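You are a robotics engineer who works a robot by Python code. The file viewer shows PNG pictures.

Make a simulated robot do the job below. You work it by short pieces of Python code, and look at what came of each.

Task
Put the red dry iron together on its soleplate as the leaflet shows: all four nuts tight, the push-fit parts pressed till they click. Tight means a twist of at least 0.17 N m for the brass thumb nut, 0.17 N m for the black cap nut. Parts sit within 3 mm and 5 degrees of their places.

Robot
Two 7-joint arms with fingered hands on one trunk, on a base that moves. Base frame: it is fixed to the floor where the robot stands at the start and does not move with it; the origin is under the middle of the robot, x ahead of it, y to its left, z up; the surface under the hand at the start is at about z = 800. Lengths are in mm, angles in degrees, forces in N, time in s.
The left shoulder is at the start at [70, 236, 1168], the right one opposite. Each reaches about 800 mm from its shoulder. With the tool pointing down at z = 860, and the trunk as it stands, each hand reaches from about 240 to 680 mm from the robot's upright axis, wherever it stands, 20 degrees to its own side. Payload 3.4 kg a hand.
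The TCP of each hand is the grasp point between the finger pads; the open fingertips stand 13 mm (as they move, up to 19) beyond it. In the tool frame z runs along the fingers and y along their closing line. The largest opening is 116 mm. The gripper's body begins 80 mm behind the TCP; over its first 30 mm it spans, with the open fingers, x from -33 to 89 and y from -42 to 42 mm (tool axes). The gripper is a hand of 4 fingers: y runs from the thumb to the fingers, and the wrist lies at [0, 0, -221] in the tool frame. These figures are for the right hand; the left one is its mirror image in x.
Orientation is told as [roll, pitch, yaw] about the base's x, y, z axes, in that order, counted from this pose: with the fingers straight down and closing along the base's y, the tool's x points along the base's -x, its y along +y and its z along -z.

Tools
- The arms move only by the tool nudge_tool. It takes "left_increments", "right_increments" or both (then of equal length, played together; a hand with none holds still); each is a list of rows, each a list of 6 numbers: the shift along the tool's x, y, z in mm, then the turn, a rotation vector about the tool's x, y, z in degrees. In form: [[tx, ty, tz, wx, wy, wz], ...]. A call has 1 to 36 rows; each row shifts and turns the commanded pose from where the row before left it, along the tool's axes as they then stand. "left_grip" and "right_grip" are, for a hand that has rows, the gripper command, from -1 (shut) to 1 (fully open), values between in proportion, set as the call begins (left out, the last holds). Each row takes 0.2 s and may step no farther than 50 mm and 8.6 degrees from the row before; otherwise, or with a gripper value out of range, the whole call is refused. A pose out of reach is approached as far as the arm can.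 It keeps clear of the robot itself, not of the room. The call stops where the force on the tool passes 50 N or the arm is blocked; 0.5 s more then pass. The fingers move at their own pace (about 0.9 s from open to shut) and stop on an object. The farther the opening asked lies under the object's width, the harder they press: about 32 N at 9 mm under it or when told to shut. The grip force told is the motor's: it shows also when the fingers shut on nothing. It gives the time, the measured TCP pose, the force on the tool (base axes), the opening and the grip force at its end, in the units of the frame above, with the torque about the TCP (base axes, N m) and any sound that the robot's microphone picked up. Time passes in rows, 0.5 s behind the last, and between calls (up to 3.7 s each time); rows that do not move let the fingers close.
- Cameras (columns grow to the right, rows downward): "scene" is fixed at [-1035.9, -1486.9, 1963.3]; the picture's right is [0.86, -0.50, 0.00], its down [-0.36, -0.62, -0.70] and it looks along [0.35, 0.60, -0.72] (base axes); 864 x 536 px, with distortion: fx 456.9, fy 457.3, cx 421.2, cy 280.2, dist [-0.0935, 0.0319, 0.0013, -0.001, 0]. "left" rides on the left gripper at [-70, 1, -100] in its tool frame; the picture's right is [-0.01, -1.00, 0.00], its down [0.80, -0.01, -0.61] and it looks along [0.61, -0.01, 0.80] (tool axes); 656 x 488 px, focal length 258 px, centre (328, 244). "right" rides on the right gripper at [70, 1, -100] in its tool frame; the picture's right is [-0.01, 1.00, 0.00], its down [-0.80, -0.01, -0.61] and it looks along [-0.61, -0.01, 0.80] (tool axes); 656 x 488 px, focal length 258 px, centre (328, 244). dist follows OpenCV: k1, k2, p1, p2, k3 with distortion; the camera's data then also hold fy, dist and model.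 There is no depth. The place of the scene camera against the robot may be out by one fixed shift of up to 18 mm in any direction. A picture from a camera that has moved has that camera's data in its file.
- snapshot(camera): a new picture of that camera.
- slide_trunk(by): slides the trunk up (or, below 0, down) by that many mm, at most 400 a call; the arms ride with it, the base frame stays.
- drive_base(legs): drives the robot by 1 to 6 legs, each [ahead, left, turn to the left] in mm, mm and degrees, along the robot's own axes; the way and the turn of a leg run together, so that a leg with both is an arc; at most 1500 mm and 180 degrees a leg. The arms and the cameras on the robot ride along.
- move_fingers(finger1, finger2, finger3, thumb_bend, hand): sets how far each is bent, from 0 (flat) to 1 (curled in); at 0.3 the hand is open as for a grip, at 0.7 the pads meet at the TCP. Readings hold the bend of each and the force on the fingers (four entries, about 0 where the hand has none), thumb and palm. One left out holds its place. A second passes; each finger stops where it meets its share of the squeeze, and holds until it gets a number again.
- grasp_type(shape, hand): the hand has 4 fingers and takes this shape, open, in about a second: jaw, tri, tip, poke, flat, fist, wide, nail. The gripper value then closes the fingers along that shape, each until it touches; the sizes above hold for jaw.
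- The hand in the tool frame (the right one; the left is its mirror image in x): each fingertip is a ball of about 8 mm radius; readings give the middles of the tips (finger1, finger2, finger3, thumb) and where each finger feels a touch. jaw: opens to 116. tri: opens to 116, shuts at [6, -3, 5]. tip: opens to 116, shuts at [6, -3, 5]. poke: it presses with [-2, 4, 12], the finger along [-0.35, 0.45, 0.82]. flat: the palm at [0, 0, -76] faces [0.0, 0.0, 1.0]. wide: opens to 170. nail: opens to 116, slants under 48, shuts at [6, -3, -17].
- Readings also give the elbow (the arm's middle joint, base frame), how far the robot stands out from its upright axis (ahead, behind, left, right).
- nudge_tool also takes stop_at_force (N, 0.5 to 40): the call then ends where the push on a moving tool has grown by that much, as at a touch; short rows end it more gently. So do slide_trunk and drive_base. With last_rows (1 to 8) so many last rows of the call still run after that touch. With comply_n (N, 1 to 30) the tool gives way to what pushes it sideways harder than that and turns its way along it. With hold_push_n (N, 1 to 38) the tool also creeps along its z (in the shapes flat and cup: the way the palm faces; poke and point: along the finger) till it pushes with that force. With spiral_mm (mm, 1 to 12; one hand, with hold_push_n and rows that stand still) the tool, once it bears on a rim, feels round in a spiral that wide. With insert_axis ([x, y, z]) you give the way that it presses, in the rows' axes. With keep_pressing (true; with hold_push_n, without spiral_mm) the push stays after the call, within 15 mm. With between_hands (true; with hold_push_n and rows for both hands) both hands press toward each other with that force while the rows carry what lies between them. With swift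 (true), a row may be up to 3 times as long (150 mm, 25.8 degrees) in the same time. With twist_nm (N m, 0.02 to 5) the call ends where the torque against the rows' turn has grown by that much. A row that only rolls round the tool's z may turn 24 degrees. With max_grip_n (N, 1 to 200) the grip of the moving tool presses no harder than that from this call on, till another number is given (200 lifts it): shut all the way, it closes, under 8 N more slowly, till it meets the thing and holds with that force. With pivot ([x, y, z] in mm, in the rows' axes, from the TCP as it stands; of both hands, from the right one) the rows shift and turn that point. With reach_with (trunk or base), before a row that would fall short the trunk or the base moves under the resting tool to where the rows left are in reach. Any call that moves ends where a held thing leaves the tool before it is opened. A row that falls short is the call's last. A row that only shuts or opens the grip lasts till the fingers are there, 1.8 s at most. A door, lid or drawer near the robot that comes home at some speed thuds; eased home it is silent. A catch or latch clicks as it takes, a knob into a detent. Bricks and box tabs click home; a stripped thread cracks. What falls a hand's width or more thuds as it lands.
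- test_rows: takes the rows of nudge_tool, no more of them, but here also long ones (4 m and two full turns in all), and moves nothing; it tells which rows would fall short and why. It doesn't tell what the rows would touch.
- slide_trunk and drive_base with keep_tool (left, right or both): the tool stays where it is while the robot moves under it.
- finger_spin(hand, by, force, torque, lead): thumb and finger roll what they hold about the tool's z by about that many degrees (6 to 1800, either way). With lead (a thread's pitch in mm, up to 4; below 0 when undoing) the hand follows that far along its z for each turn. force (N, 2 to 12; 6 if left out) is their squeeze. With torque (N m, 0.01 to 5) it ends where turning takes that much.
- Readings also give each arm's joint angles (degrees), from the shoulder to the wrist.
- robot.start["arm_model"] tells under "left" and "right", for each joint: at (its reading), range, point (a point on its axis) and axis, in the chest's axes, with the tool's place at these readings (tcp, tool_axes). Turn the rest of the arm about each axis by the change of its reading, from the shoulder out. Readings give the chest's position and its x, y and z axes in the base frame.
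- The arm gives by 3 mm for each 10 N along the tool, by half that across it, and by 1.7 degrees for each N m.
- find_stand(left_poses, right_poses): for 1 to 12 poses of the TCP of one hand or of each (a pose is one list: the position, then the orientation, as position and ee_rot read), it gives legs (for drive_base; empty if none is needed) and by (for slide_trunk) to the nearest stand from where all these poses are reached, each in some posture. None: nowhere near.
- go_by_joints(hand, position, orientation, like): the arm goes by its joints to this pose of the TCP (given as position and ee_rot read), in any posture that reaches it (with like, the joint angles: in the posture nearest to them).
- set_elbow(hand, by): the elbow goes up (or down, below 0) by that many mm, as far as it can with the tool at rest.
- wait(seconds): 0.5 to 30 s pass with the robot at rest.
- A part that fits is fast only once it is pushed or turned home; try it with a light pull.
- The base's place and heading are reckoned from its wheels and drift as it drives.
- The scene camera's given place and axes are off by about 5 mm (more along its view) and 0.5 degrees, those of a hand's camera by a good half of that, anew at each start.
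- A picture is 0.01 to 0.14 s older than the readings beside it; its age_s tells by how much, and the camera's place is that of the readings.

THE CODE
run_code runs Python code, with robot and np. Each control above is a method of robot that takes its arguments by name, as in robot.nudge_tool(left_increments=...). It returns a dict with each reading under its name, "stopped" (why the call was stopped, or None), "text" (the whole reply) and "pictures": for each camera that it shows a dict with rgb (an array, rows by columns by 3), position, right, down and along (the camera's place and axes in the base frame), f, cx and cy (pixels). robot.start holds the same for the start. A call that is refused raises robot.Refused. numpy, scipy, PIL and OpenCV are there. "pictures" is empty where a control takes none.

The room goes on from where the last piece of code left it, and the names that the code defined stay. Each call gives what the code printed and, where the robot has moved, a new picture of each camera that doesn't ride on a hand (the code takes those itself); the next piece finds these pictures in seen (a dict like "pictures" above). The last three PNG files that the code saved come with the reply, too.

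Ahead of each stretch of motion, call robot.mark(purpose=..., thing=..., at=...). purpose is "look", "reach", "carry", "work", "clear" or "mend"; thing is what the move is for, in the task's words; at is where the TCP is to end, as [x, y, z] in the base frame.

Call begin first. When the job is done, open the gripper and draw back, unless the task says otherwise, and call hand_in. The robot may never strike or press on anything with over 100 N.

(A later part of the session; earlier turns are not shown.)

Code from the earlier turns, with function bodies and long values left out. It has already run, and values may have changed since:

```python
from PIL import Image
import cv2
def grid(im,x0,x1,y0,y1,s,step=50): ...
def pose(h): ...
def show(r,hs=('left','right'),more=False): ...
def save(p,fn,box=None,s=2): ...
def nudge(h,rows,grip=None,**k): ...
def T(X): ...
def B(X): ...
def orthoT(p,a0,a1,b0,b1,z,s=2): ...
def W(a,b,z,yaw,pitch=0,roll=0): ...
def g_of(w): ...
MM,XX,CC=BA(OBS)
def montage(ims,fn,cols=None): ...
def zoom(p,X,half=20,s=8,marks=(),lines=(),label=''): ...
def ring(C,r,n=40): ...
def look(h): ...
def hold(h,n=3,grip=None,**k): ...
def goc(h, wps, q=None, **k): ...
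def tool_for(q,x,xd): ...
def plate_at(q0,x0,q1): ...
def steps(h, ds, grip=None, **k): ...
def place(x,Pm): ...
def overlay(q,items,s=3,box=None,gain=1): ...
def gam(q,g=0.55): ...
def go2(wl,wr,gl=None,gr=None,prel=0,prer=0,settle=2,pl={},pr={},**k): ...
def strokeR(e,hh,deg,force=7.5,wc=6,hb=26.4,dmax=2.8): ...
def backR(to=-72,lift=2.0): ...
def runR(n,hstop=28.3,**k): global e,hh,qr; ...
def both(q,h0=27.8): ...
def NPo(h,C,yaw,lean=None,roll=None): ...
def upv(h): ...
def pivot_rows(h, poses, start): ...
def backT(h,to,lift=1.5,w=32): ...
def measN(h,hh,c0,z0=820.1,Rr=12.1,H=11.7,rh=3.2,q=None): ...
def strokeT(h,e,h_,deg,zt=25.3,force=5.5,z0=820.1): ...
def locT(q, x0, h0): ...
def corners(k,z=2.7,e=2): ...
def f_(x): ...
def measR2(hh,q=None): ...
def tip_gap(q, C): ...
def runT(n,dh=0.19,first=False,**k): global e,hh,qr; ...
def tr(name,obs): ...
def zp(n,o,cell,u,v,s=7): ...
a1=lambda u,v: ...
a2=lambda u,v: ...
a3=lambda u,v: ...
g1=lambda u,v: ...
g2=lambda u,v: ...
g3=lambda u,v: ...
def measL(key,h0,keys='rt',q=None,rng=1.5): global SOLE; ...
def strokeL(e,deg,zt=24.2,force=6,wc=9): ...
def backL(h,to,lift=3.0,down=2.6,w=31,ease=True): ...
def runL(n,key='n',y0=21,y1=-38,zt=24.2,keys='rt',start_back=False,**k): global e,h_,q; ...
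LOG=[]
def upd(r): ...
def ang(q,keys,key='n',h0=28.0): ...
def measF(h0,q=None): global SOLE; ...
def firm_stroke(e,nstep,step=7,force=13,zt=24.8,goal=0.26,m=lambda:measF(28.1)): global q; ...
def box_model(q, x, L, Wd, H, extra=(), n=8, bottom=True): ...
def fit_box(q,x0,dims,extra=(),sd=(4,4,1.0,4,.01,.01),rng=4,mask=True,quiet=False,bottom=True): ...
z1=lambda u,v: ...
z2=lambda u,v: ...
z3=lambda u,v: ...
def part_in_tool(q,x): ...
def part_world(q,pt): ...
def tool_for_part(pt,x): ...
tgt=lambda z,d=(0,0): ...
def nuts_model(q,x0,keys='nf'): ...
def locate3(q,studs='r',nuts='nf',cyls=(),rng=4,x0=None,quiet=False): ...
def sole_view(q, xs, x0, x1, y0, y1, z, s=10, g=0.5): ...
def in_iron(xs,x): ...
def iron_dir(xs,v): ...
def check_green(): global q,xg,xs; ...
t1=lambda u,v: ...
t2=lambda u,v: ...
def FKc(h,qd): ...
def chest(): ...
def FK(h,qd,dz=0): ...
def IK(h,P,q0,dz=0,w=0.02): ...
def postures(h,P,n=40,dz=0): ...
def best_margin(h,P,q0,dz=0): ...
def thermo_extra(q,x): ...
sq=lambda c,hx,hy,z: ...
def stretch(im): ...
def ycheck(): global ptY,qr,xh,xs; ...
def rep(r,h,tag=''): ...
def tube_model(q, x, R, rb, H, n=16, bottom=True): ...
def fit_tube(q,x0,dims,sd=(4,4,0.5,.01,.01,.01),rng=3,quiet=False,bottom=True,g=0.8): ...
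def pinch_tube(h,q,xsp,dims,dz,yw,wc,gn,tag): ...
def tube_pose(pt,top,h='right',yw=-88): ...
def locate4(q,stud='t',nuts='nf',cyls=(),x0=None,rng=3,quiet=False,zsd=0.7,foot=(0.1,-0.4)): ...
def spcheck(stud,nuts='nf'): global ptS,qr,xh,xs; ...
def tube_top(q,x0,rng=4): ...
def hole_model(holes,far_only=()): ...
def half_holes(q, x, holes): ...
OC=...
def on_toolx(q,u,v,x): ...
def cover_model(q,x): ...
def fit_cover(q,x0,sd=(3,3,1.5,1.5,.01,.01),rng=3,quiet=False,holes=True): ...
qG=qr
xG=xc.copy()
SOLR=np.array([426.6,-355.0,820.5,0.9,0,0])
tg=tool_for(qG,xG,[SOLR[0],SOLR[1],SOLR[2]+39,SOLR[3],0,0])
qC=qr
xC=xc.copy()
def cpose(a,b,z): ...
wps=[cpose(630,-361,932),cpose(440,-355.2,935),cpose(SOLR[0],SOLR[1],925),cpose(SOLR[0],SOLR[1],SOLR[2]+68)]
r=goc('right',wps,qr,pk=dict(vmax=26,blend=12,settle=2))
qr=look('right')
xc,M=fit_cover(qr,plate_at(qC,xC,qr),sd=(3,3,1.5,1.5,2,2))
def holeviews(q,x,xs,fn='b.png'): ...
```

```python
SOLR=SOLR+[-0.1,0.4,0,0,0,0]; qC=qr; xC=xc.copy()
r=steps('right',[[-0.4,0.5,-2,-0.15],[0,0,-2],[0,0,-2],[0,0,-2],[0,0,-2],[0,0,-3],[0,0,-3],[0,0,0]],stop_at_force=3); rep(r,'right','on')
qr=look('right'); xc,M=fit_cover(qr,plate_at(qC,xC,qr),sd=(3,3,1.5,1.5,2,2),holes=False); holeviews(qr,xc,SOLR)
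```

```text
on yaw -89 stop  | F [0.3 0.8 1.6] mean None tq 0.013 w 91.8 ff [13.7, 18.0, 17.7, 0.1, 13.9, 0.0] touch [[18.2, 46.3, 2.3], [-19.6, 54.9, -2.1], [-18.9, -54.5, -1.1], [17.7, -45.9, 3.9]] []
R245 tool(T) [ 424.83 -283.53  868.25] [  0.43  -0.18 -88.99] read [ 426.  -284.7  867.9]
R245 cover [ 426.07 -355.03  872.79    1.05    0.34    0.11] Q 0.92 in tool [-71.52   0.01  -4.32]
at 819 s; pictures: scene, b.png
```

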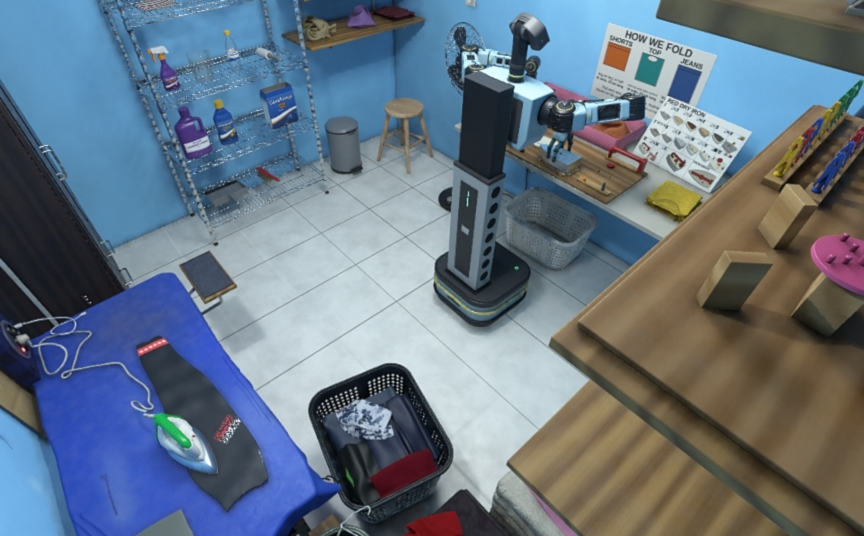

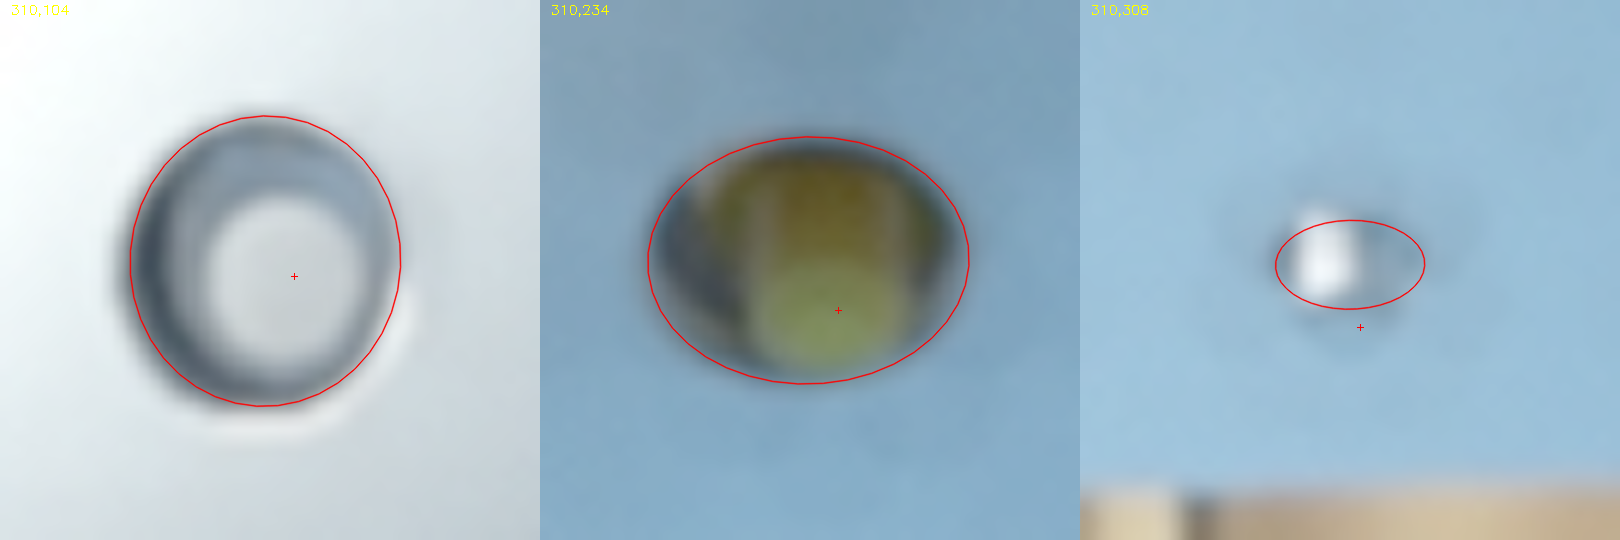

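```python
qC=qr; xC=xc.copy()
r=steps('right',[[0.7,0,0],[0,0,0],[0,0,0],[0,0,0]]); rep(r,'right','centre')
r=steps('right',[[0,0,-1.5]]*3+[[0,0,-2]]*6+[[0,0,0]],stop_at_force=4); rep(r,'right','down')
qr=look('right'); xc,M=fit_cover(qr,plate_at(qC,xC,qr),sd=(3,3,1.5,1.5,2,2),holes=False); holeviews(qr,xc,SOLR)
```

```text
centre yaw -89 stop  | F [-0.6  0.3  2.5] mean [-0.14  0.51  1.67] tq -0.020 w 91.7 ff [13.7, 18.0, 17.8, 0.0, 14.0, 0.0] touch [[18.3, 47.2, 1.5], [-18.9, 55.8, -2.5], [-19.5, -53.8, -0.8], [17.8, -45.9, 4.6]] []
down yaw -89 stop stopped in row 3 (right hand): the force on the tool changed by as muc | F [-1.1  1.2 -0.4] mean None tq 0.011 w 91.1 ff [13.8, 17.9, 18.1, 0.0, 14.2, 0.0] touch [[17.2, 47.1, 1.8], [-19.2, 53.6, -2.0], [-18.9, -53.6, -0.4], [17.6, -46.0, 3.9]] []
R246 tool(T) [ 425.16 -283.64  868.26] [  0.41  -0.19 -89.01] read [ 426.3 -284.7  867.9]
R246 cover [ 426.17 -354.78  873.39    0.95   -0.17    0.21] Q 0.95 in tool [-71.17  -0.18  -4.89]
at 821 s; pictures: scene, b.png
```

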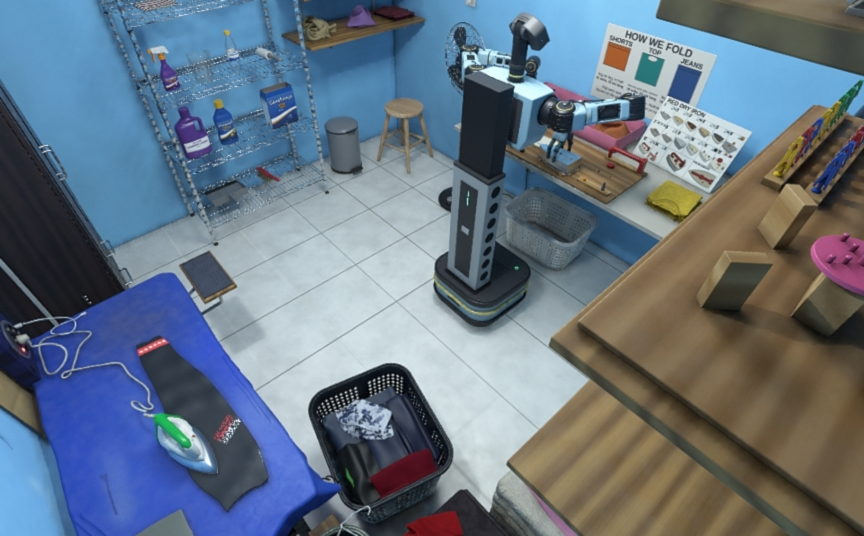

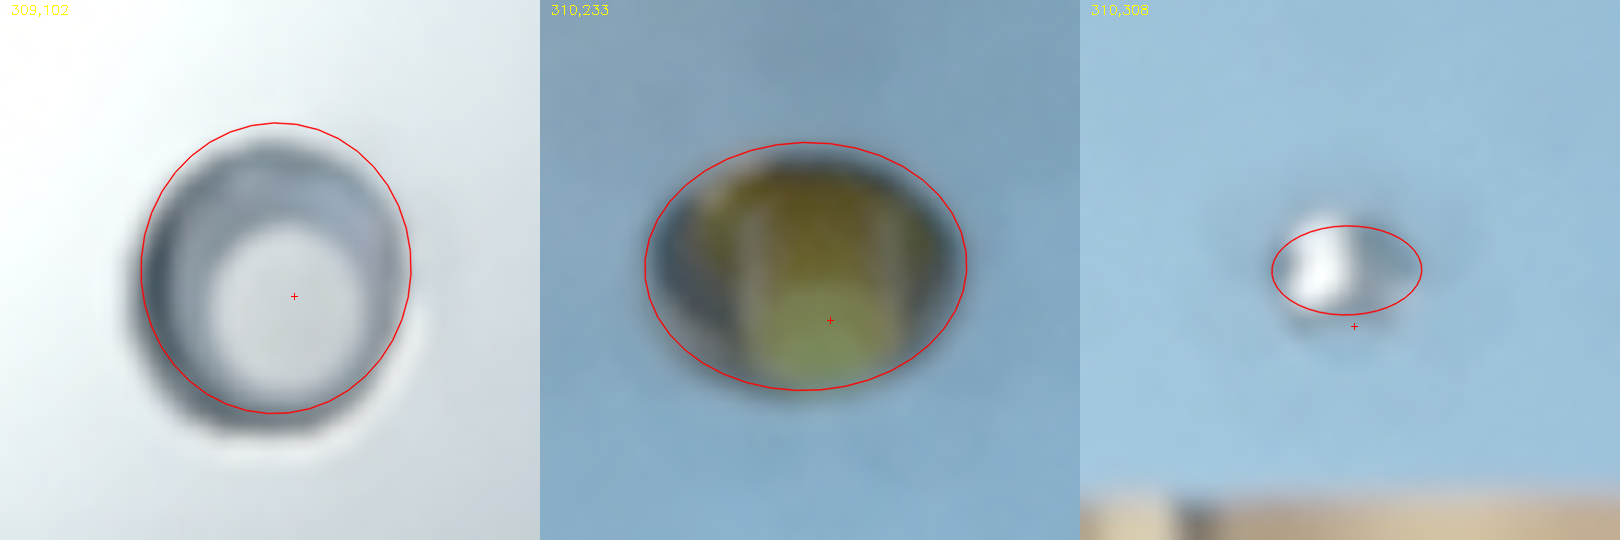

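```python
import re
def rd(t,k):
    m=re.search(r'^'+k+r': (.*)$',t,re.M); return np.array(eval(m.group(1))) if m else None
for t in LOG[-5:]:
    F=rd(t,'right_force'); Tq=rd(t,'right_torque'); mf=rd(t,'right_mean force')
    print(T(F).round(2),None if mf is None else T(mf).round(2),T(Tq).round(3),[l for l in t.split('\n') if 'torque' in l and 'right' in l])
xx,_=locate3(CC['R235'],studs='r',nuts='nf',x0=SOLR)
ims=[]
for n in ('R235','R221','L204','L201'):
    k=CC[n]; im=sole_view(k,k['xs'],-65,65,-35,195,14.5,s=4,g=0.7)
    for sg in (1,-1):
        pts=np.c_[(sg*OC[:,1]+65)*4,(195-OC[:,0])*4]; cv2.polylines(im,[pts.astype(np.int32)],False,(255,0,0),1)
    cv2.line(im,(int((65-55.5)*4),int((195+21.2)*4)),(int((65+55.5)*4),int((195+21.2)*4)),(255,0,0),1); ims.append(im)
montage(ims,'a.png')
```

```text
[-0.69 -0.49 -1.  ] [-0.22  0.1  -1.52] [-0.035 -0.024  0.03 ] ['right_torque: [-0.03, -0.03, 0.03]']
[ 0.46 -0.89 -0.8 ] [-0.21 -0.23 -1.74] [0.012 0.008 0.04 ] ['right_torque: [0.01, 0.01, 0.04]']
[0.33 0.75 1.6 ] None [-0.094 -0.014  0.02 ] ['right_torque: [-0.09, -0.03, 0.02]']
[-0.56  0.3   2.5 ] [-0.14  0.51  1.67] [-0.076 -0.028 -0.03 ] ['right_torque: [-0.07, -0.04, -0.03]']
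[-1.11  1.21 -0.4 ] None [-0.067  0.022 -0.01 ] ['right_torque: [-0.07, 0.01, -0.01]']
R235 iron [ 427.61 -355.69  819.87    1.25] Q 0.80
at 821 s; pictures: none, as the robot has not moved
```

```python
print(len(ims),[i.shape for i in ims])
montage(ims,'c.png')
sc=robot.snapshot(camera='scene')['pictures']['scene']; save(sc,'s.png',box=(525,125,605,190),s=14)
```

```text
4 [(920, 520, 3), (920, 520, 3), (920, 520, 3), (920, 520, 3)]
at 821 s; pictures: s.png
```

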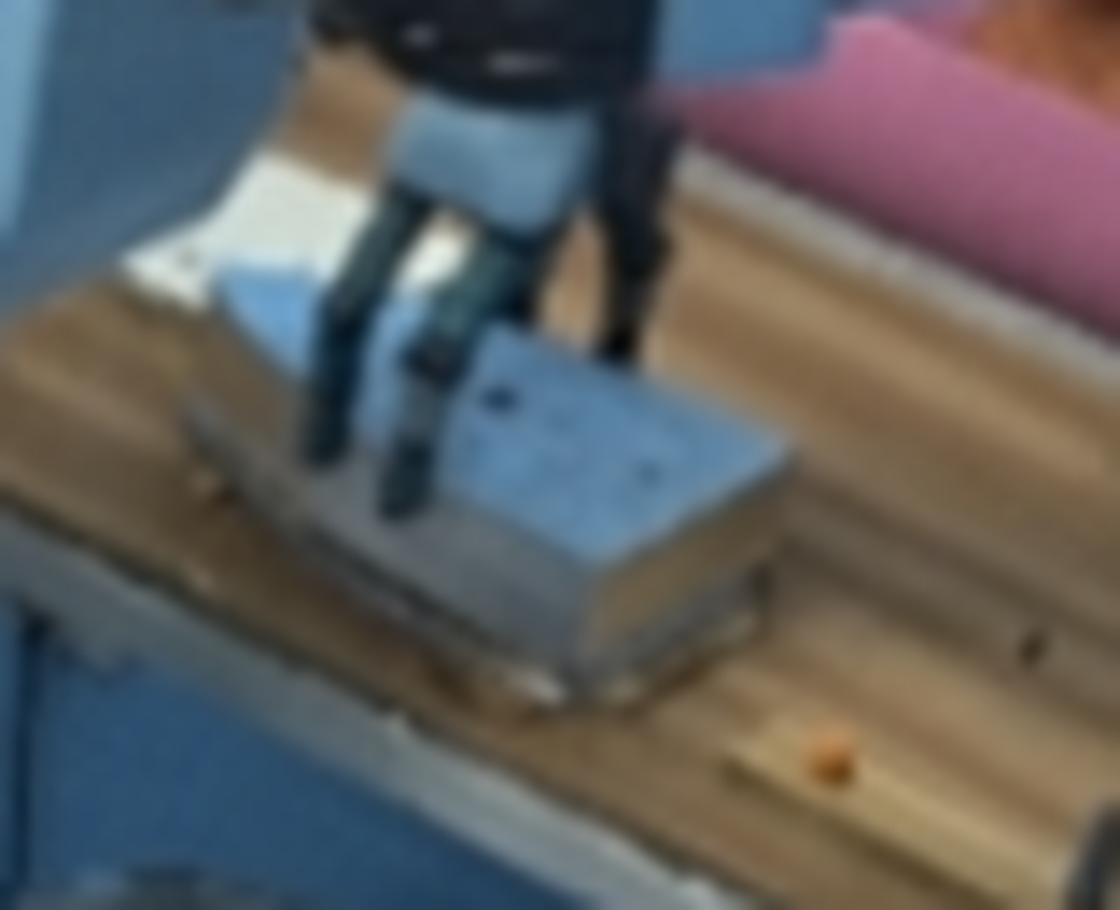

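```python
ims=[]
for n in ('R235','R221','L204'):
    k=CC[n]; im=sole_view(k,k['xs'],-65,65,-35,195,14.5,s=5,g=0.7)
    for sg in (1,-1):
        pts=np.c_[(sg*OC[:,1]+65)*5,(195-OC[:,0])*5]; cv2.polylines(im,[pts.astype(np.int32)],False,(255,0,0),1)
    cv2.line(im,(int((65-55.5)*5),int((195+21.2)*5)),(int((65+55.5)*5),int((195+21.2)*5)),(255,0,0),1); ims.append(im)
montage(ims,'c.png')
```

```text
at 821 s; pictures: c.png
```

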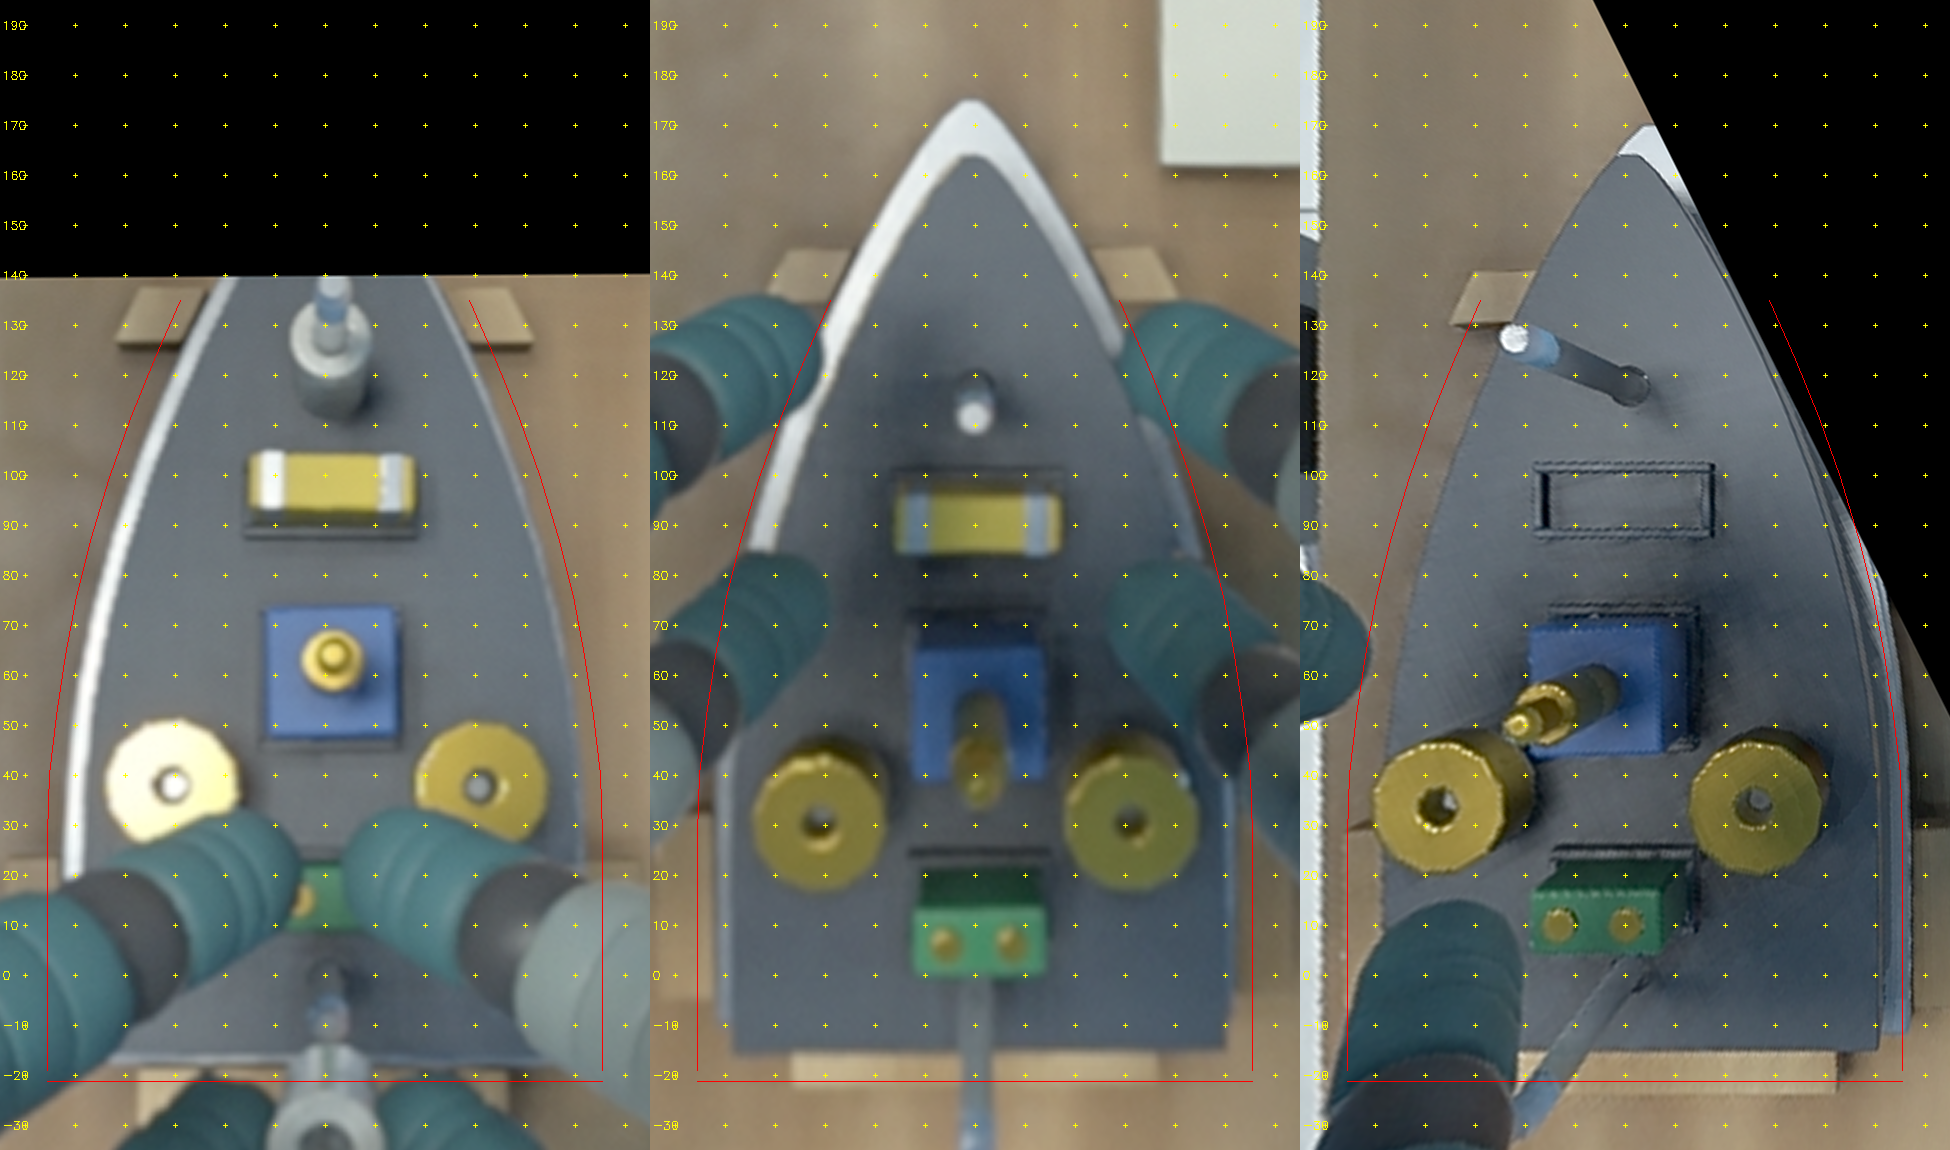

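```python
robot.mark(purpose='mend',thing='chrome cover',at=(pose('right')[0]+B([0.8,0,1.5])).tolist())
qC=qr; xC=xc.copy()
r=steps('right',[[0,0,1.8],[0.8,0,0],[0,0,0],[0,0,0],[0,0,0]]); rep(r,'right','centre')
qr=look('right'); xc,M=fit_cover(qr,plate_at(qC,xC,qr),sd=(3,3,1.5,1.5,2,2),holes=True); holeviews(qr,xc,SOLR)
```

```text
centre yaw -89 stop  | F [-0.6  0.9 -1.5] mean [-0.42  1.2  -1.4 ] tq 0.010 w 91.1 ff [13.7, 18.1, 18.1, 0.0, 14.2, 0.1] touch [[17.6, 46.1, 1.6], [-19.1, 54.2, -1.8], [-18.8, -53.5, -1.7], [18.1, -45.5, 4.2]] []
R247 tool(T) [ 425.8  -283.32  869.31] [  0.33  -0.23 -88.95] read [ 427.6 -284.4  870. ]
R247 cover [ 426.92 -354.86  873.68    1.08    0.52    0.16] Q 0.89 in tool [-71.57  -0.17  -4.09]
at 822 s; pictures: scene, b.png
```

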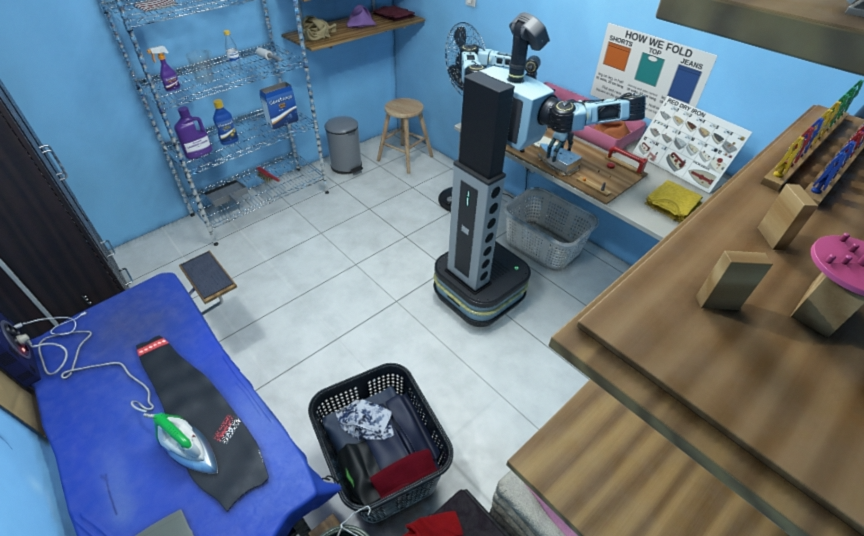

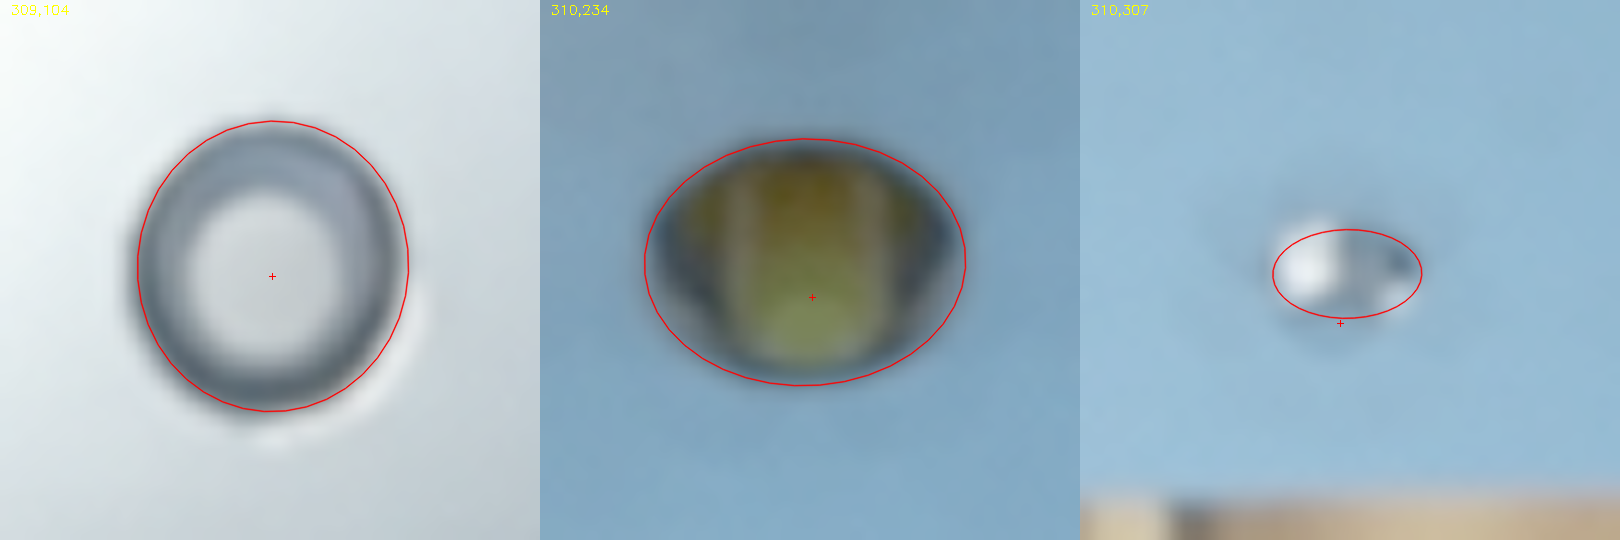

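```python
robot.mark(purpose='carry',thing='chrome cover',at=(pose('right')[0]+B([0,0.6,-15])).tolist())
qC=qr; xC=xc.copy()
r=steps('right',[[0,0.6,0],[0,0,-1],[0,0,-1.5],[0,0,-1.5]]+[[0,0,-2]]*7+[[0,0,0]],stop_at_force=5); rep(r,'right','down'); print(T(np.array(r['right_torque'])).round(3))
qr=look('right'); xc,M=fit_cover(qr,plate_at(qC,xC,qr),sd=(3,3,1.5,1.5,2,2),holes=False); holeviews(qr,xc,SOLR)
```

```text
down yaw -89 stop stopped in row 6 (right hand): the force on the tool changed by as muc | F [-1.8  1.  -1. ] mean None tq -0.027 w 90.9 ff [13.9, 17.7, 18.2, 0.0, 14.2, 0.0] touch [[19.0, 46.4, 1.8], [-19.6, 53.2, -2.0], [-19.2, -54.5, -1.6], [17.6, -46.0, 3.9]] []
[-0.053 -0.011 -0.06 ]
R248 tool(T) [ 426.67 -284.81  867.07] [  0.48  -0.27 -89.01] read [ 427.5 -283.7  867.5]
R248 cover [ 427.63 -356.42  872.21    0.94    0.05    0.15] Q 0.94 in tool [-71.64  -0.24  -4.81]
at 824 s; pictures: scene, b.png
```

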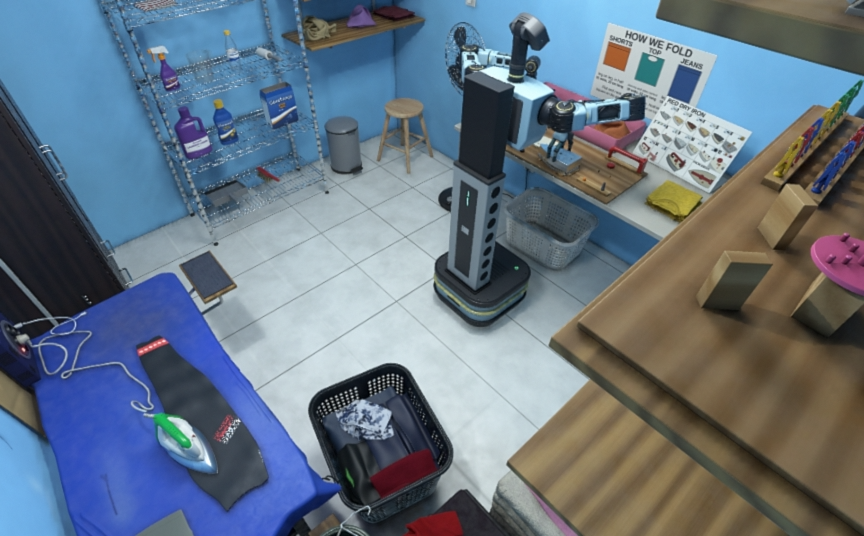

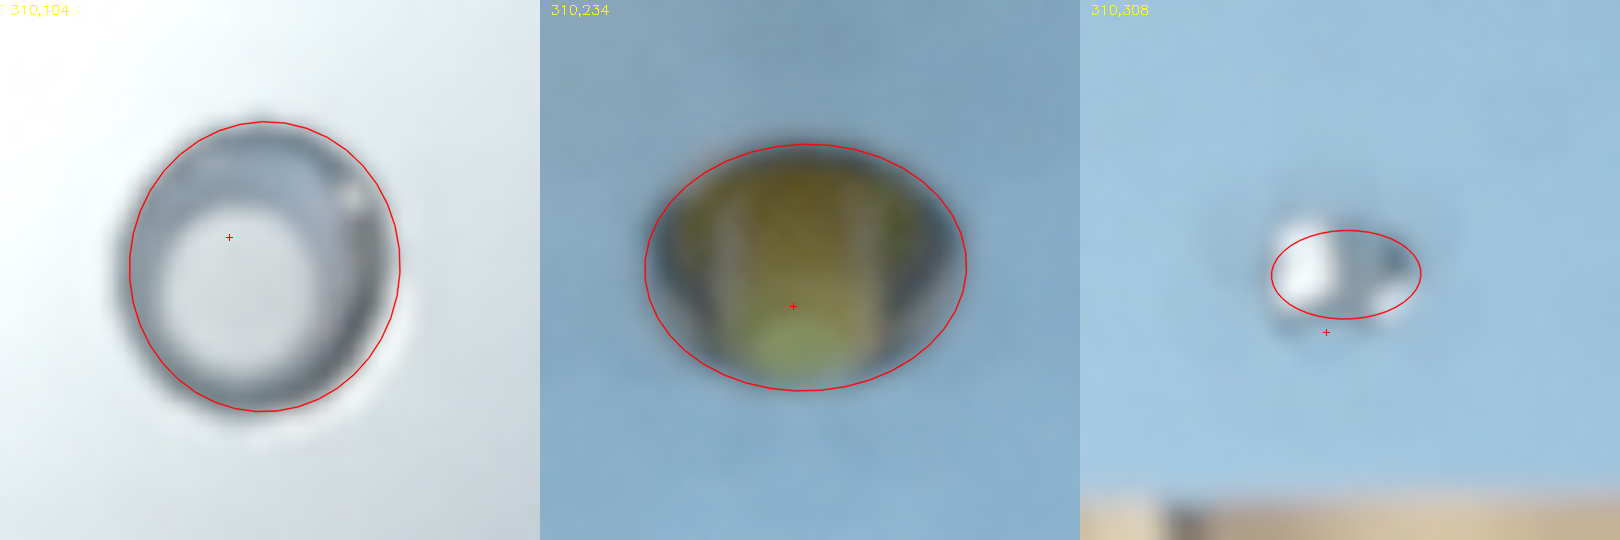

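```python
robot.mark(purpose='work',thing='chrome cover',at=(pose('right')[0]+B([0,0,-13])).tolist())
qC=qr; xC=xc.copy()
r=nudge('right',[[0]*6]*6,hold_push_n=6,spiral_mm=1.5); rep(r,'right','spiral'); print(T(np.array(r['right_torque'])).round(3),r['stopped'])
qr=look('right'); xc,M=fit_cover(qr,plate_at(qC,xC,qr),sd=(3,3,1.5,1.5,2,2),holes=False); holeviews(qr,xc,SOLR)
```

```text
|| the right tool went since the first touch: [-0.3, 0.4, -11.5]
spiral yaw -89 stop stopped in row 6 (right hand): it sank and bears again, or is held fro | F [-1.3  0.9 -1.1] mean [-0.17 -0.11  1.33] tq -0.066 w 90.9 ff [13.4, 17.9, 18.9, 0.0, 14.1, 0.0] touch [[17.5, 47.5, 1.8], [-19.3, 54.3, -2.0], [-19.1, -54.0, -0.7], [18.2, -46.1, 3.7]] []
[ 0.02  -0.003 -0.09 ] stopped in row 6 (right hand): it sank and bears again, or is held from two sides; the commanded pose is now the measured one
R249 tool(T) [ 426.58 -284.16  855.54] [  0.36  -0.57 -88.68] read [ 427.7 -283.4  855.5]
R249 cover [ 427.74 -355.92  860.78    1.1    -0.05    0.13] Q 0.90 in tool [-71.82  -0.47  -4.52]
at 828 s; pictures: scene, b.png
```

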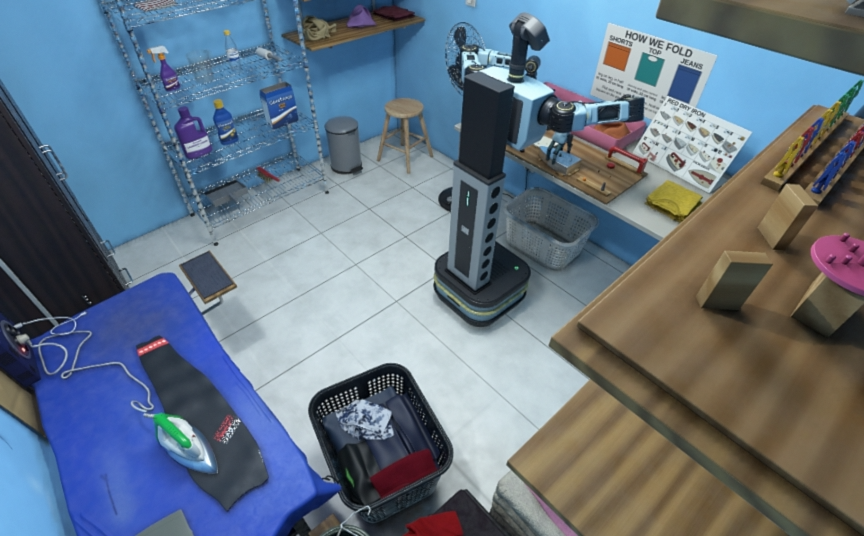

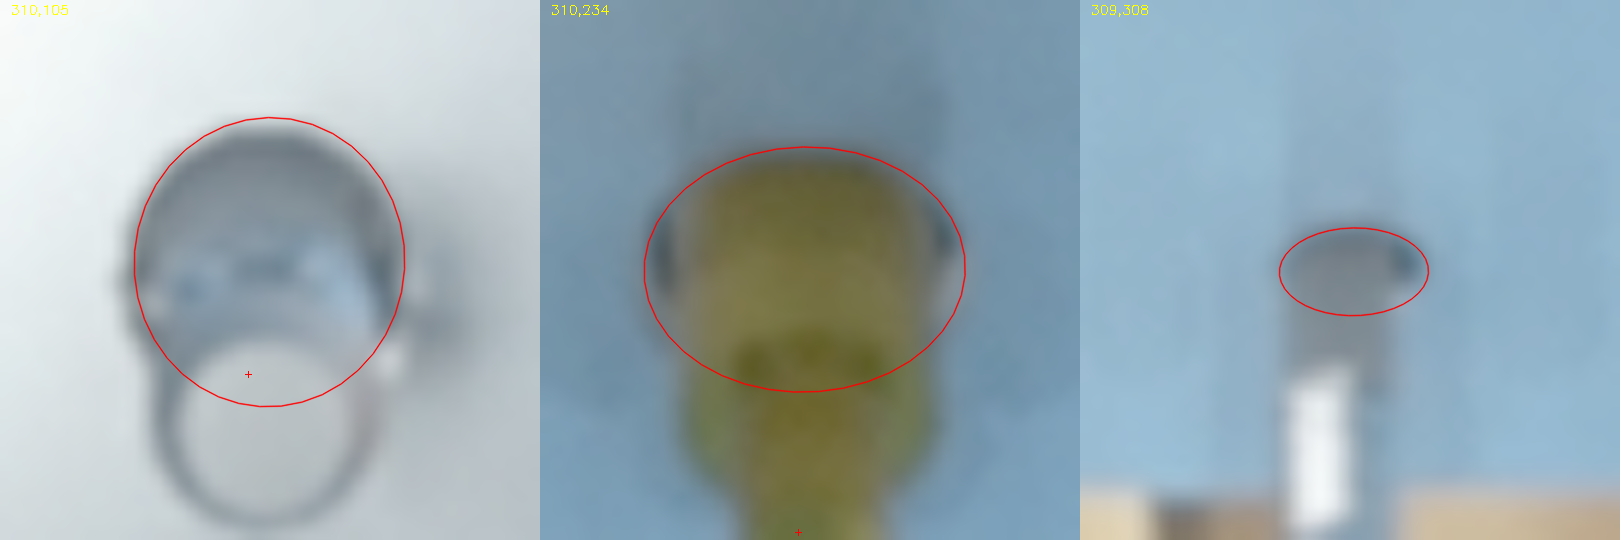

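```python
qCov=qr; xCov=xc.copy()
q=look('left'); save(q,'l.png',s=2)
ims=[grid(orthoT(CC[n],450,590,-210,40,830,3),450,590,-210,40,3,20) for n in (q['name'],'R231','R205')]
montage(ims,'a.png',cols=2)
```

```text
L250 tool(T) [517.76  11.9  949.63] [ -0.16   0.   -88.97] read [517.7  12.1 949.3]
at 828 s; pictures: l.png, a.png
```

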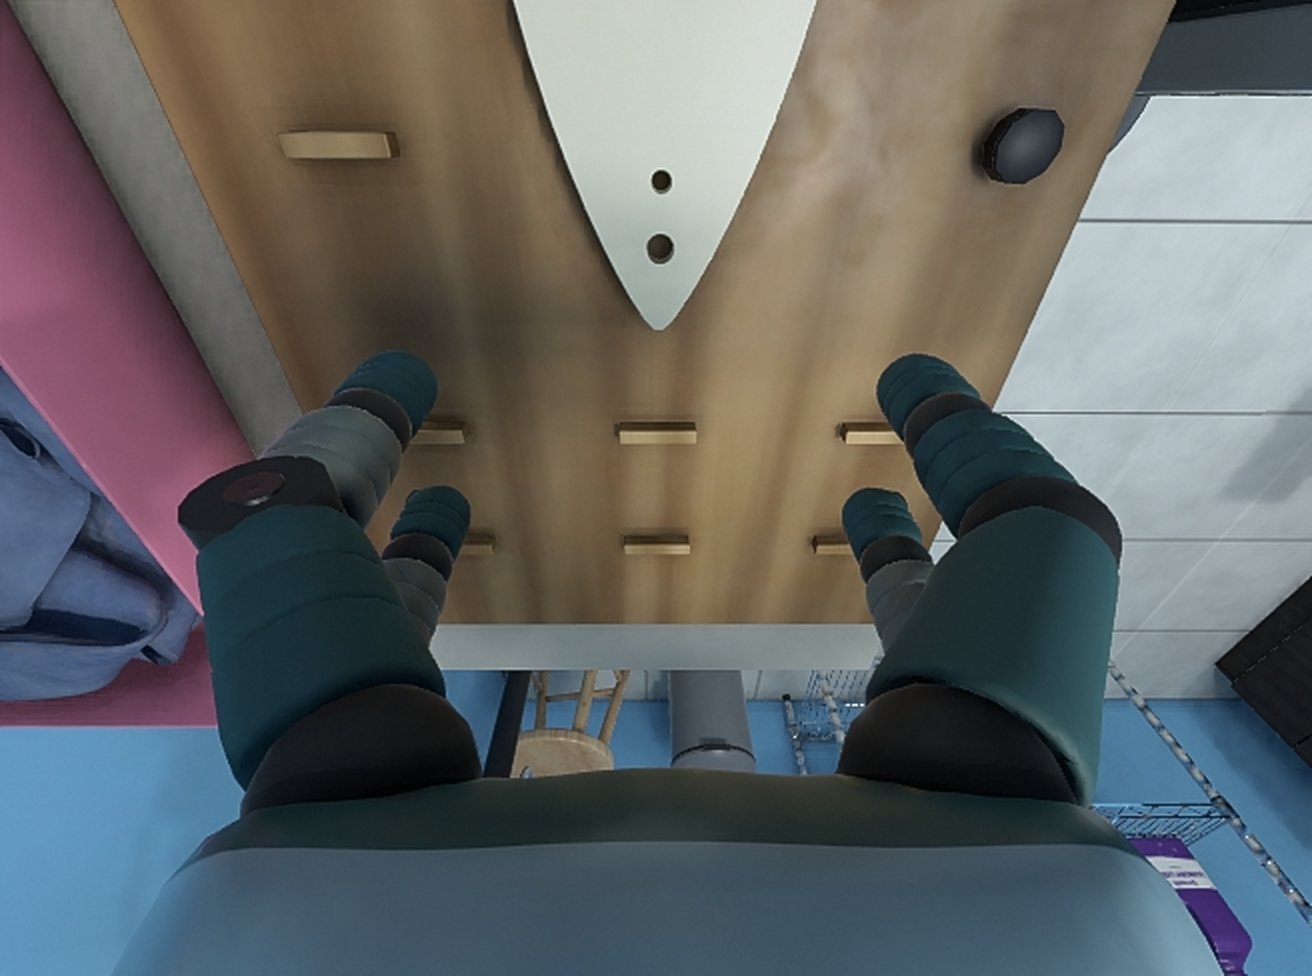

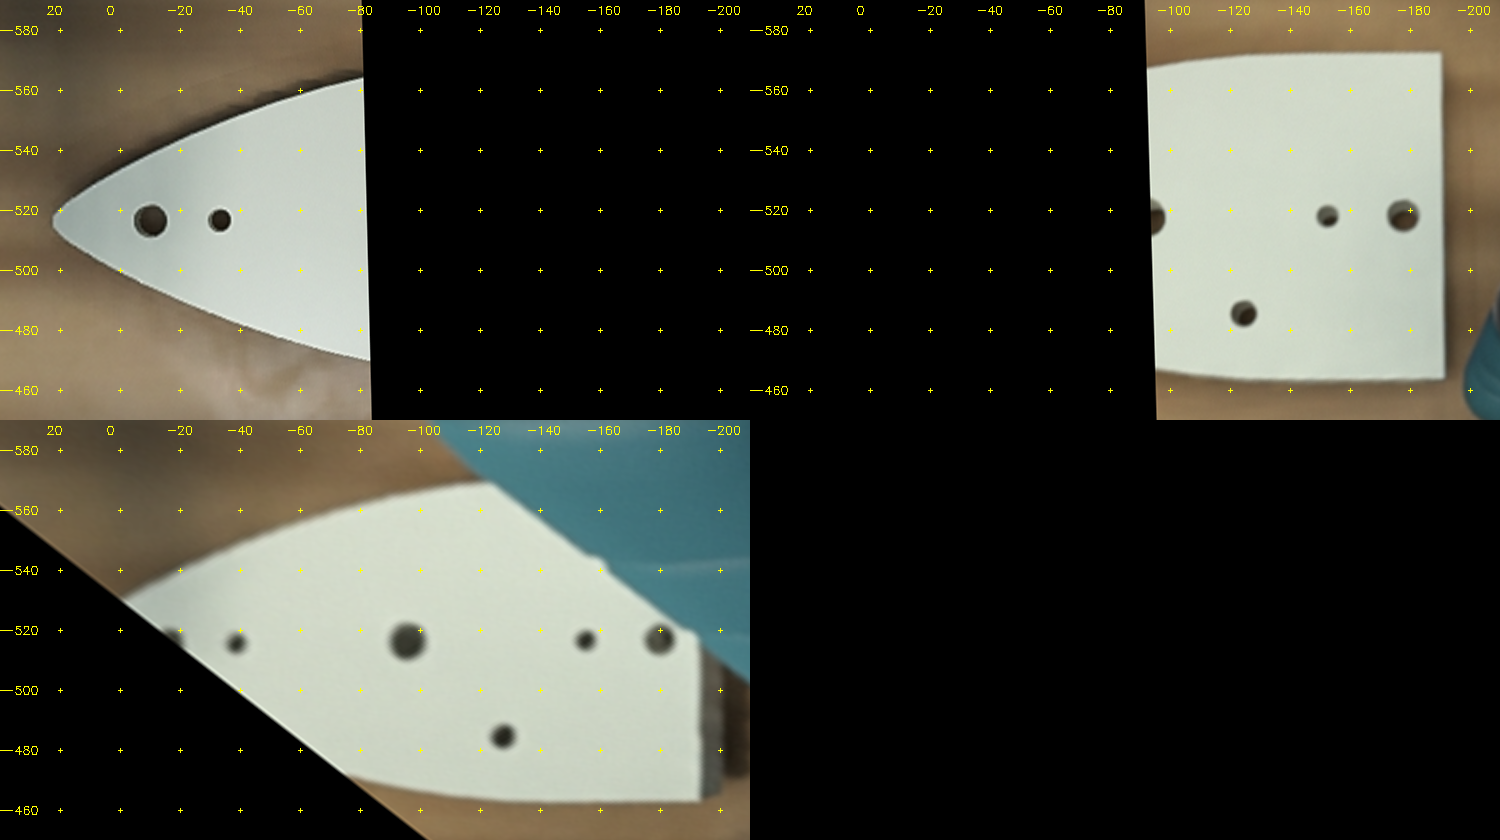

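```python
robot.mark(purpose='clear',thing='chrome cover',at=W(500,-590,960,-80)[0].tolist())
r=hold('right',2,1.0); rep(r,'right','open')
r=steps('right',[[0,0,4],[0,0,10],[0,0,14],[0,0,14],[0,0,8]]); rep(r,'right','up')
qr=look('right'); xCov,M=fit_cover(qr,xCov,sd=(3,3,1.5,1.5,.5,.5),holes=False); Image.fromarray(overlay(qr,[place(xCov,M[0])],s=2)).save('r.png')
xp=np.array([517.8,-151.3,830,0.55,0,0]); g=T(place(xp,[0,60,0]))
robot.mark(purpose='reach',thing='top plate',at=W(*g,-89.45)[0].tolist())
r=upd(robot.grasp_type(shape='jaw',hand='left'))
r=go2([W(g[0],g[1]+20,905,-89.45),W(g[0],g[1],862,-89.45)],[W(440,-330,935,-88),W(500,-590,960,-80)],gl=1.0,gr=g_of(30),prel=2,pl=dict(vmax=25),pr=dict(vmax=40)); show(r,more=True)
q=look('left'); save(q,'l.png',s=2)
```

```text
open yaw -88 stop  | F [-0.4 -0.8  0.9] mean [-0.32 -0.01 -0.03] tq 0.019 w 114.8 ff [0.0, 0.0, 0.1, 0.0, 0.0, 0.0] touch None []
up yaw -88 stop  | F [ 0.1 -0.5  0.1] mean None tq -0.012 w 114.7 ff [0.1, 0.0, 0.0, 0.0, 0.0, 0.0] touch None []
R251 tool(T) [ 427.12 -284.14  904.64] [  0.41  -0.41 -88.59] read [ 427.4 -284.1  904.5]
R251 cover [ 428.04 -354.82  861.82    1.11   -0.1     0.38] Q 1.00 in tool [-70.37  -1.13  43.32]
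rows 10
t 835.0 stopped: None
  left pos [524.8, -2.6, 861.6] rot [0.1, 0.0, -79.6] F [-0.3, -0.9, 0.1] T [-0.02, 0.01, -0.01] w 115.2 gf 0.1
    tips [[-18.4, 66.3, 5.5], [19.2, 66.2, 3.7], [18.9, -66.5, 3.9], [-19.3, -66.5, 4.7]] ff [0.0, 0.0, 0.0, 0.0, 0.1, 0.0] q [79.9, 36.3, -94.8, 111.4, -101.6, 82.8, -103.2]
  right pos [592.5, -497.0, 960.8] rot [-0.1, 0.1, -70.6] F [-0.2, 0.4, -0.2] T [0.02, 0.02, 0.01] w 30.6 gf 0.1
    tips [[19.6, 22.4, 4.2], [-18.9, 22.8, 4.3], [-18.6, -22.3, 5.6], [19.0, -22.9, 4.2]] ff [0.1, 0.1, 0.1, 0.1, 0.0, 0.0] q [113.5, 90.6, -110.9, 115.3, 90.9, -92.4, 15.2]
  | left joints allow a turn about the tool's z of: [70.0, -280.0]
  | right joints allow a turn about the tool's z of: [150.0, -180.0]
L252 tool(T) [516.22 -92.19 861.2 ] [  0.05  -0.1  -89.31] read [516.7 -91.9 861.6]
at 835 s; pictures: scene, r.png, l.png
```

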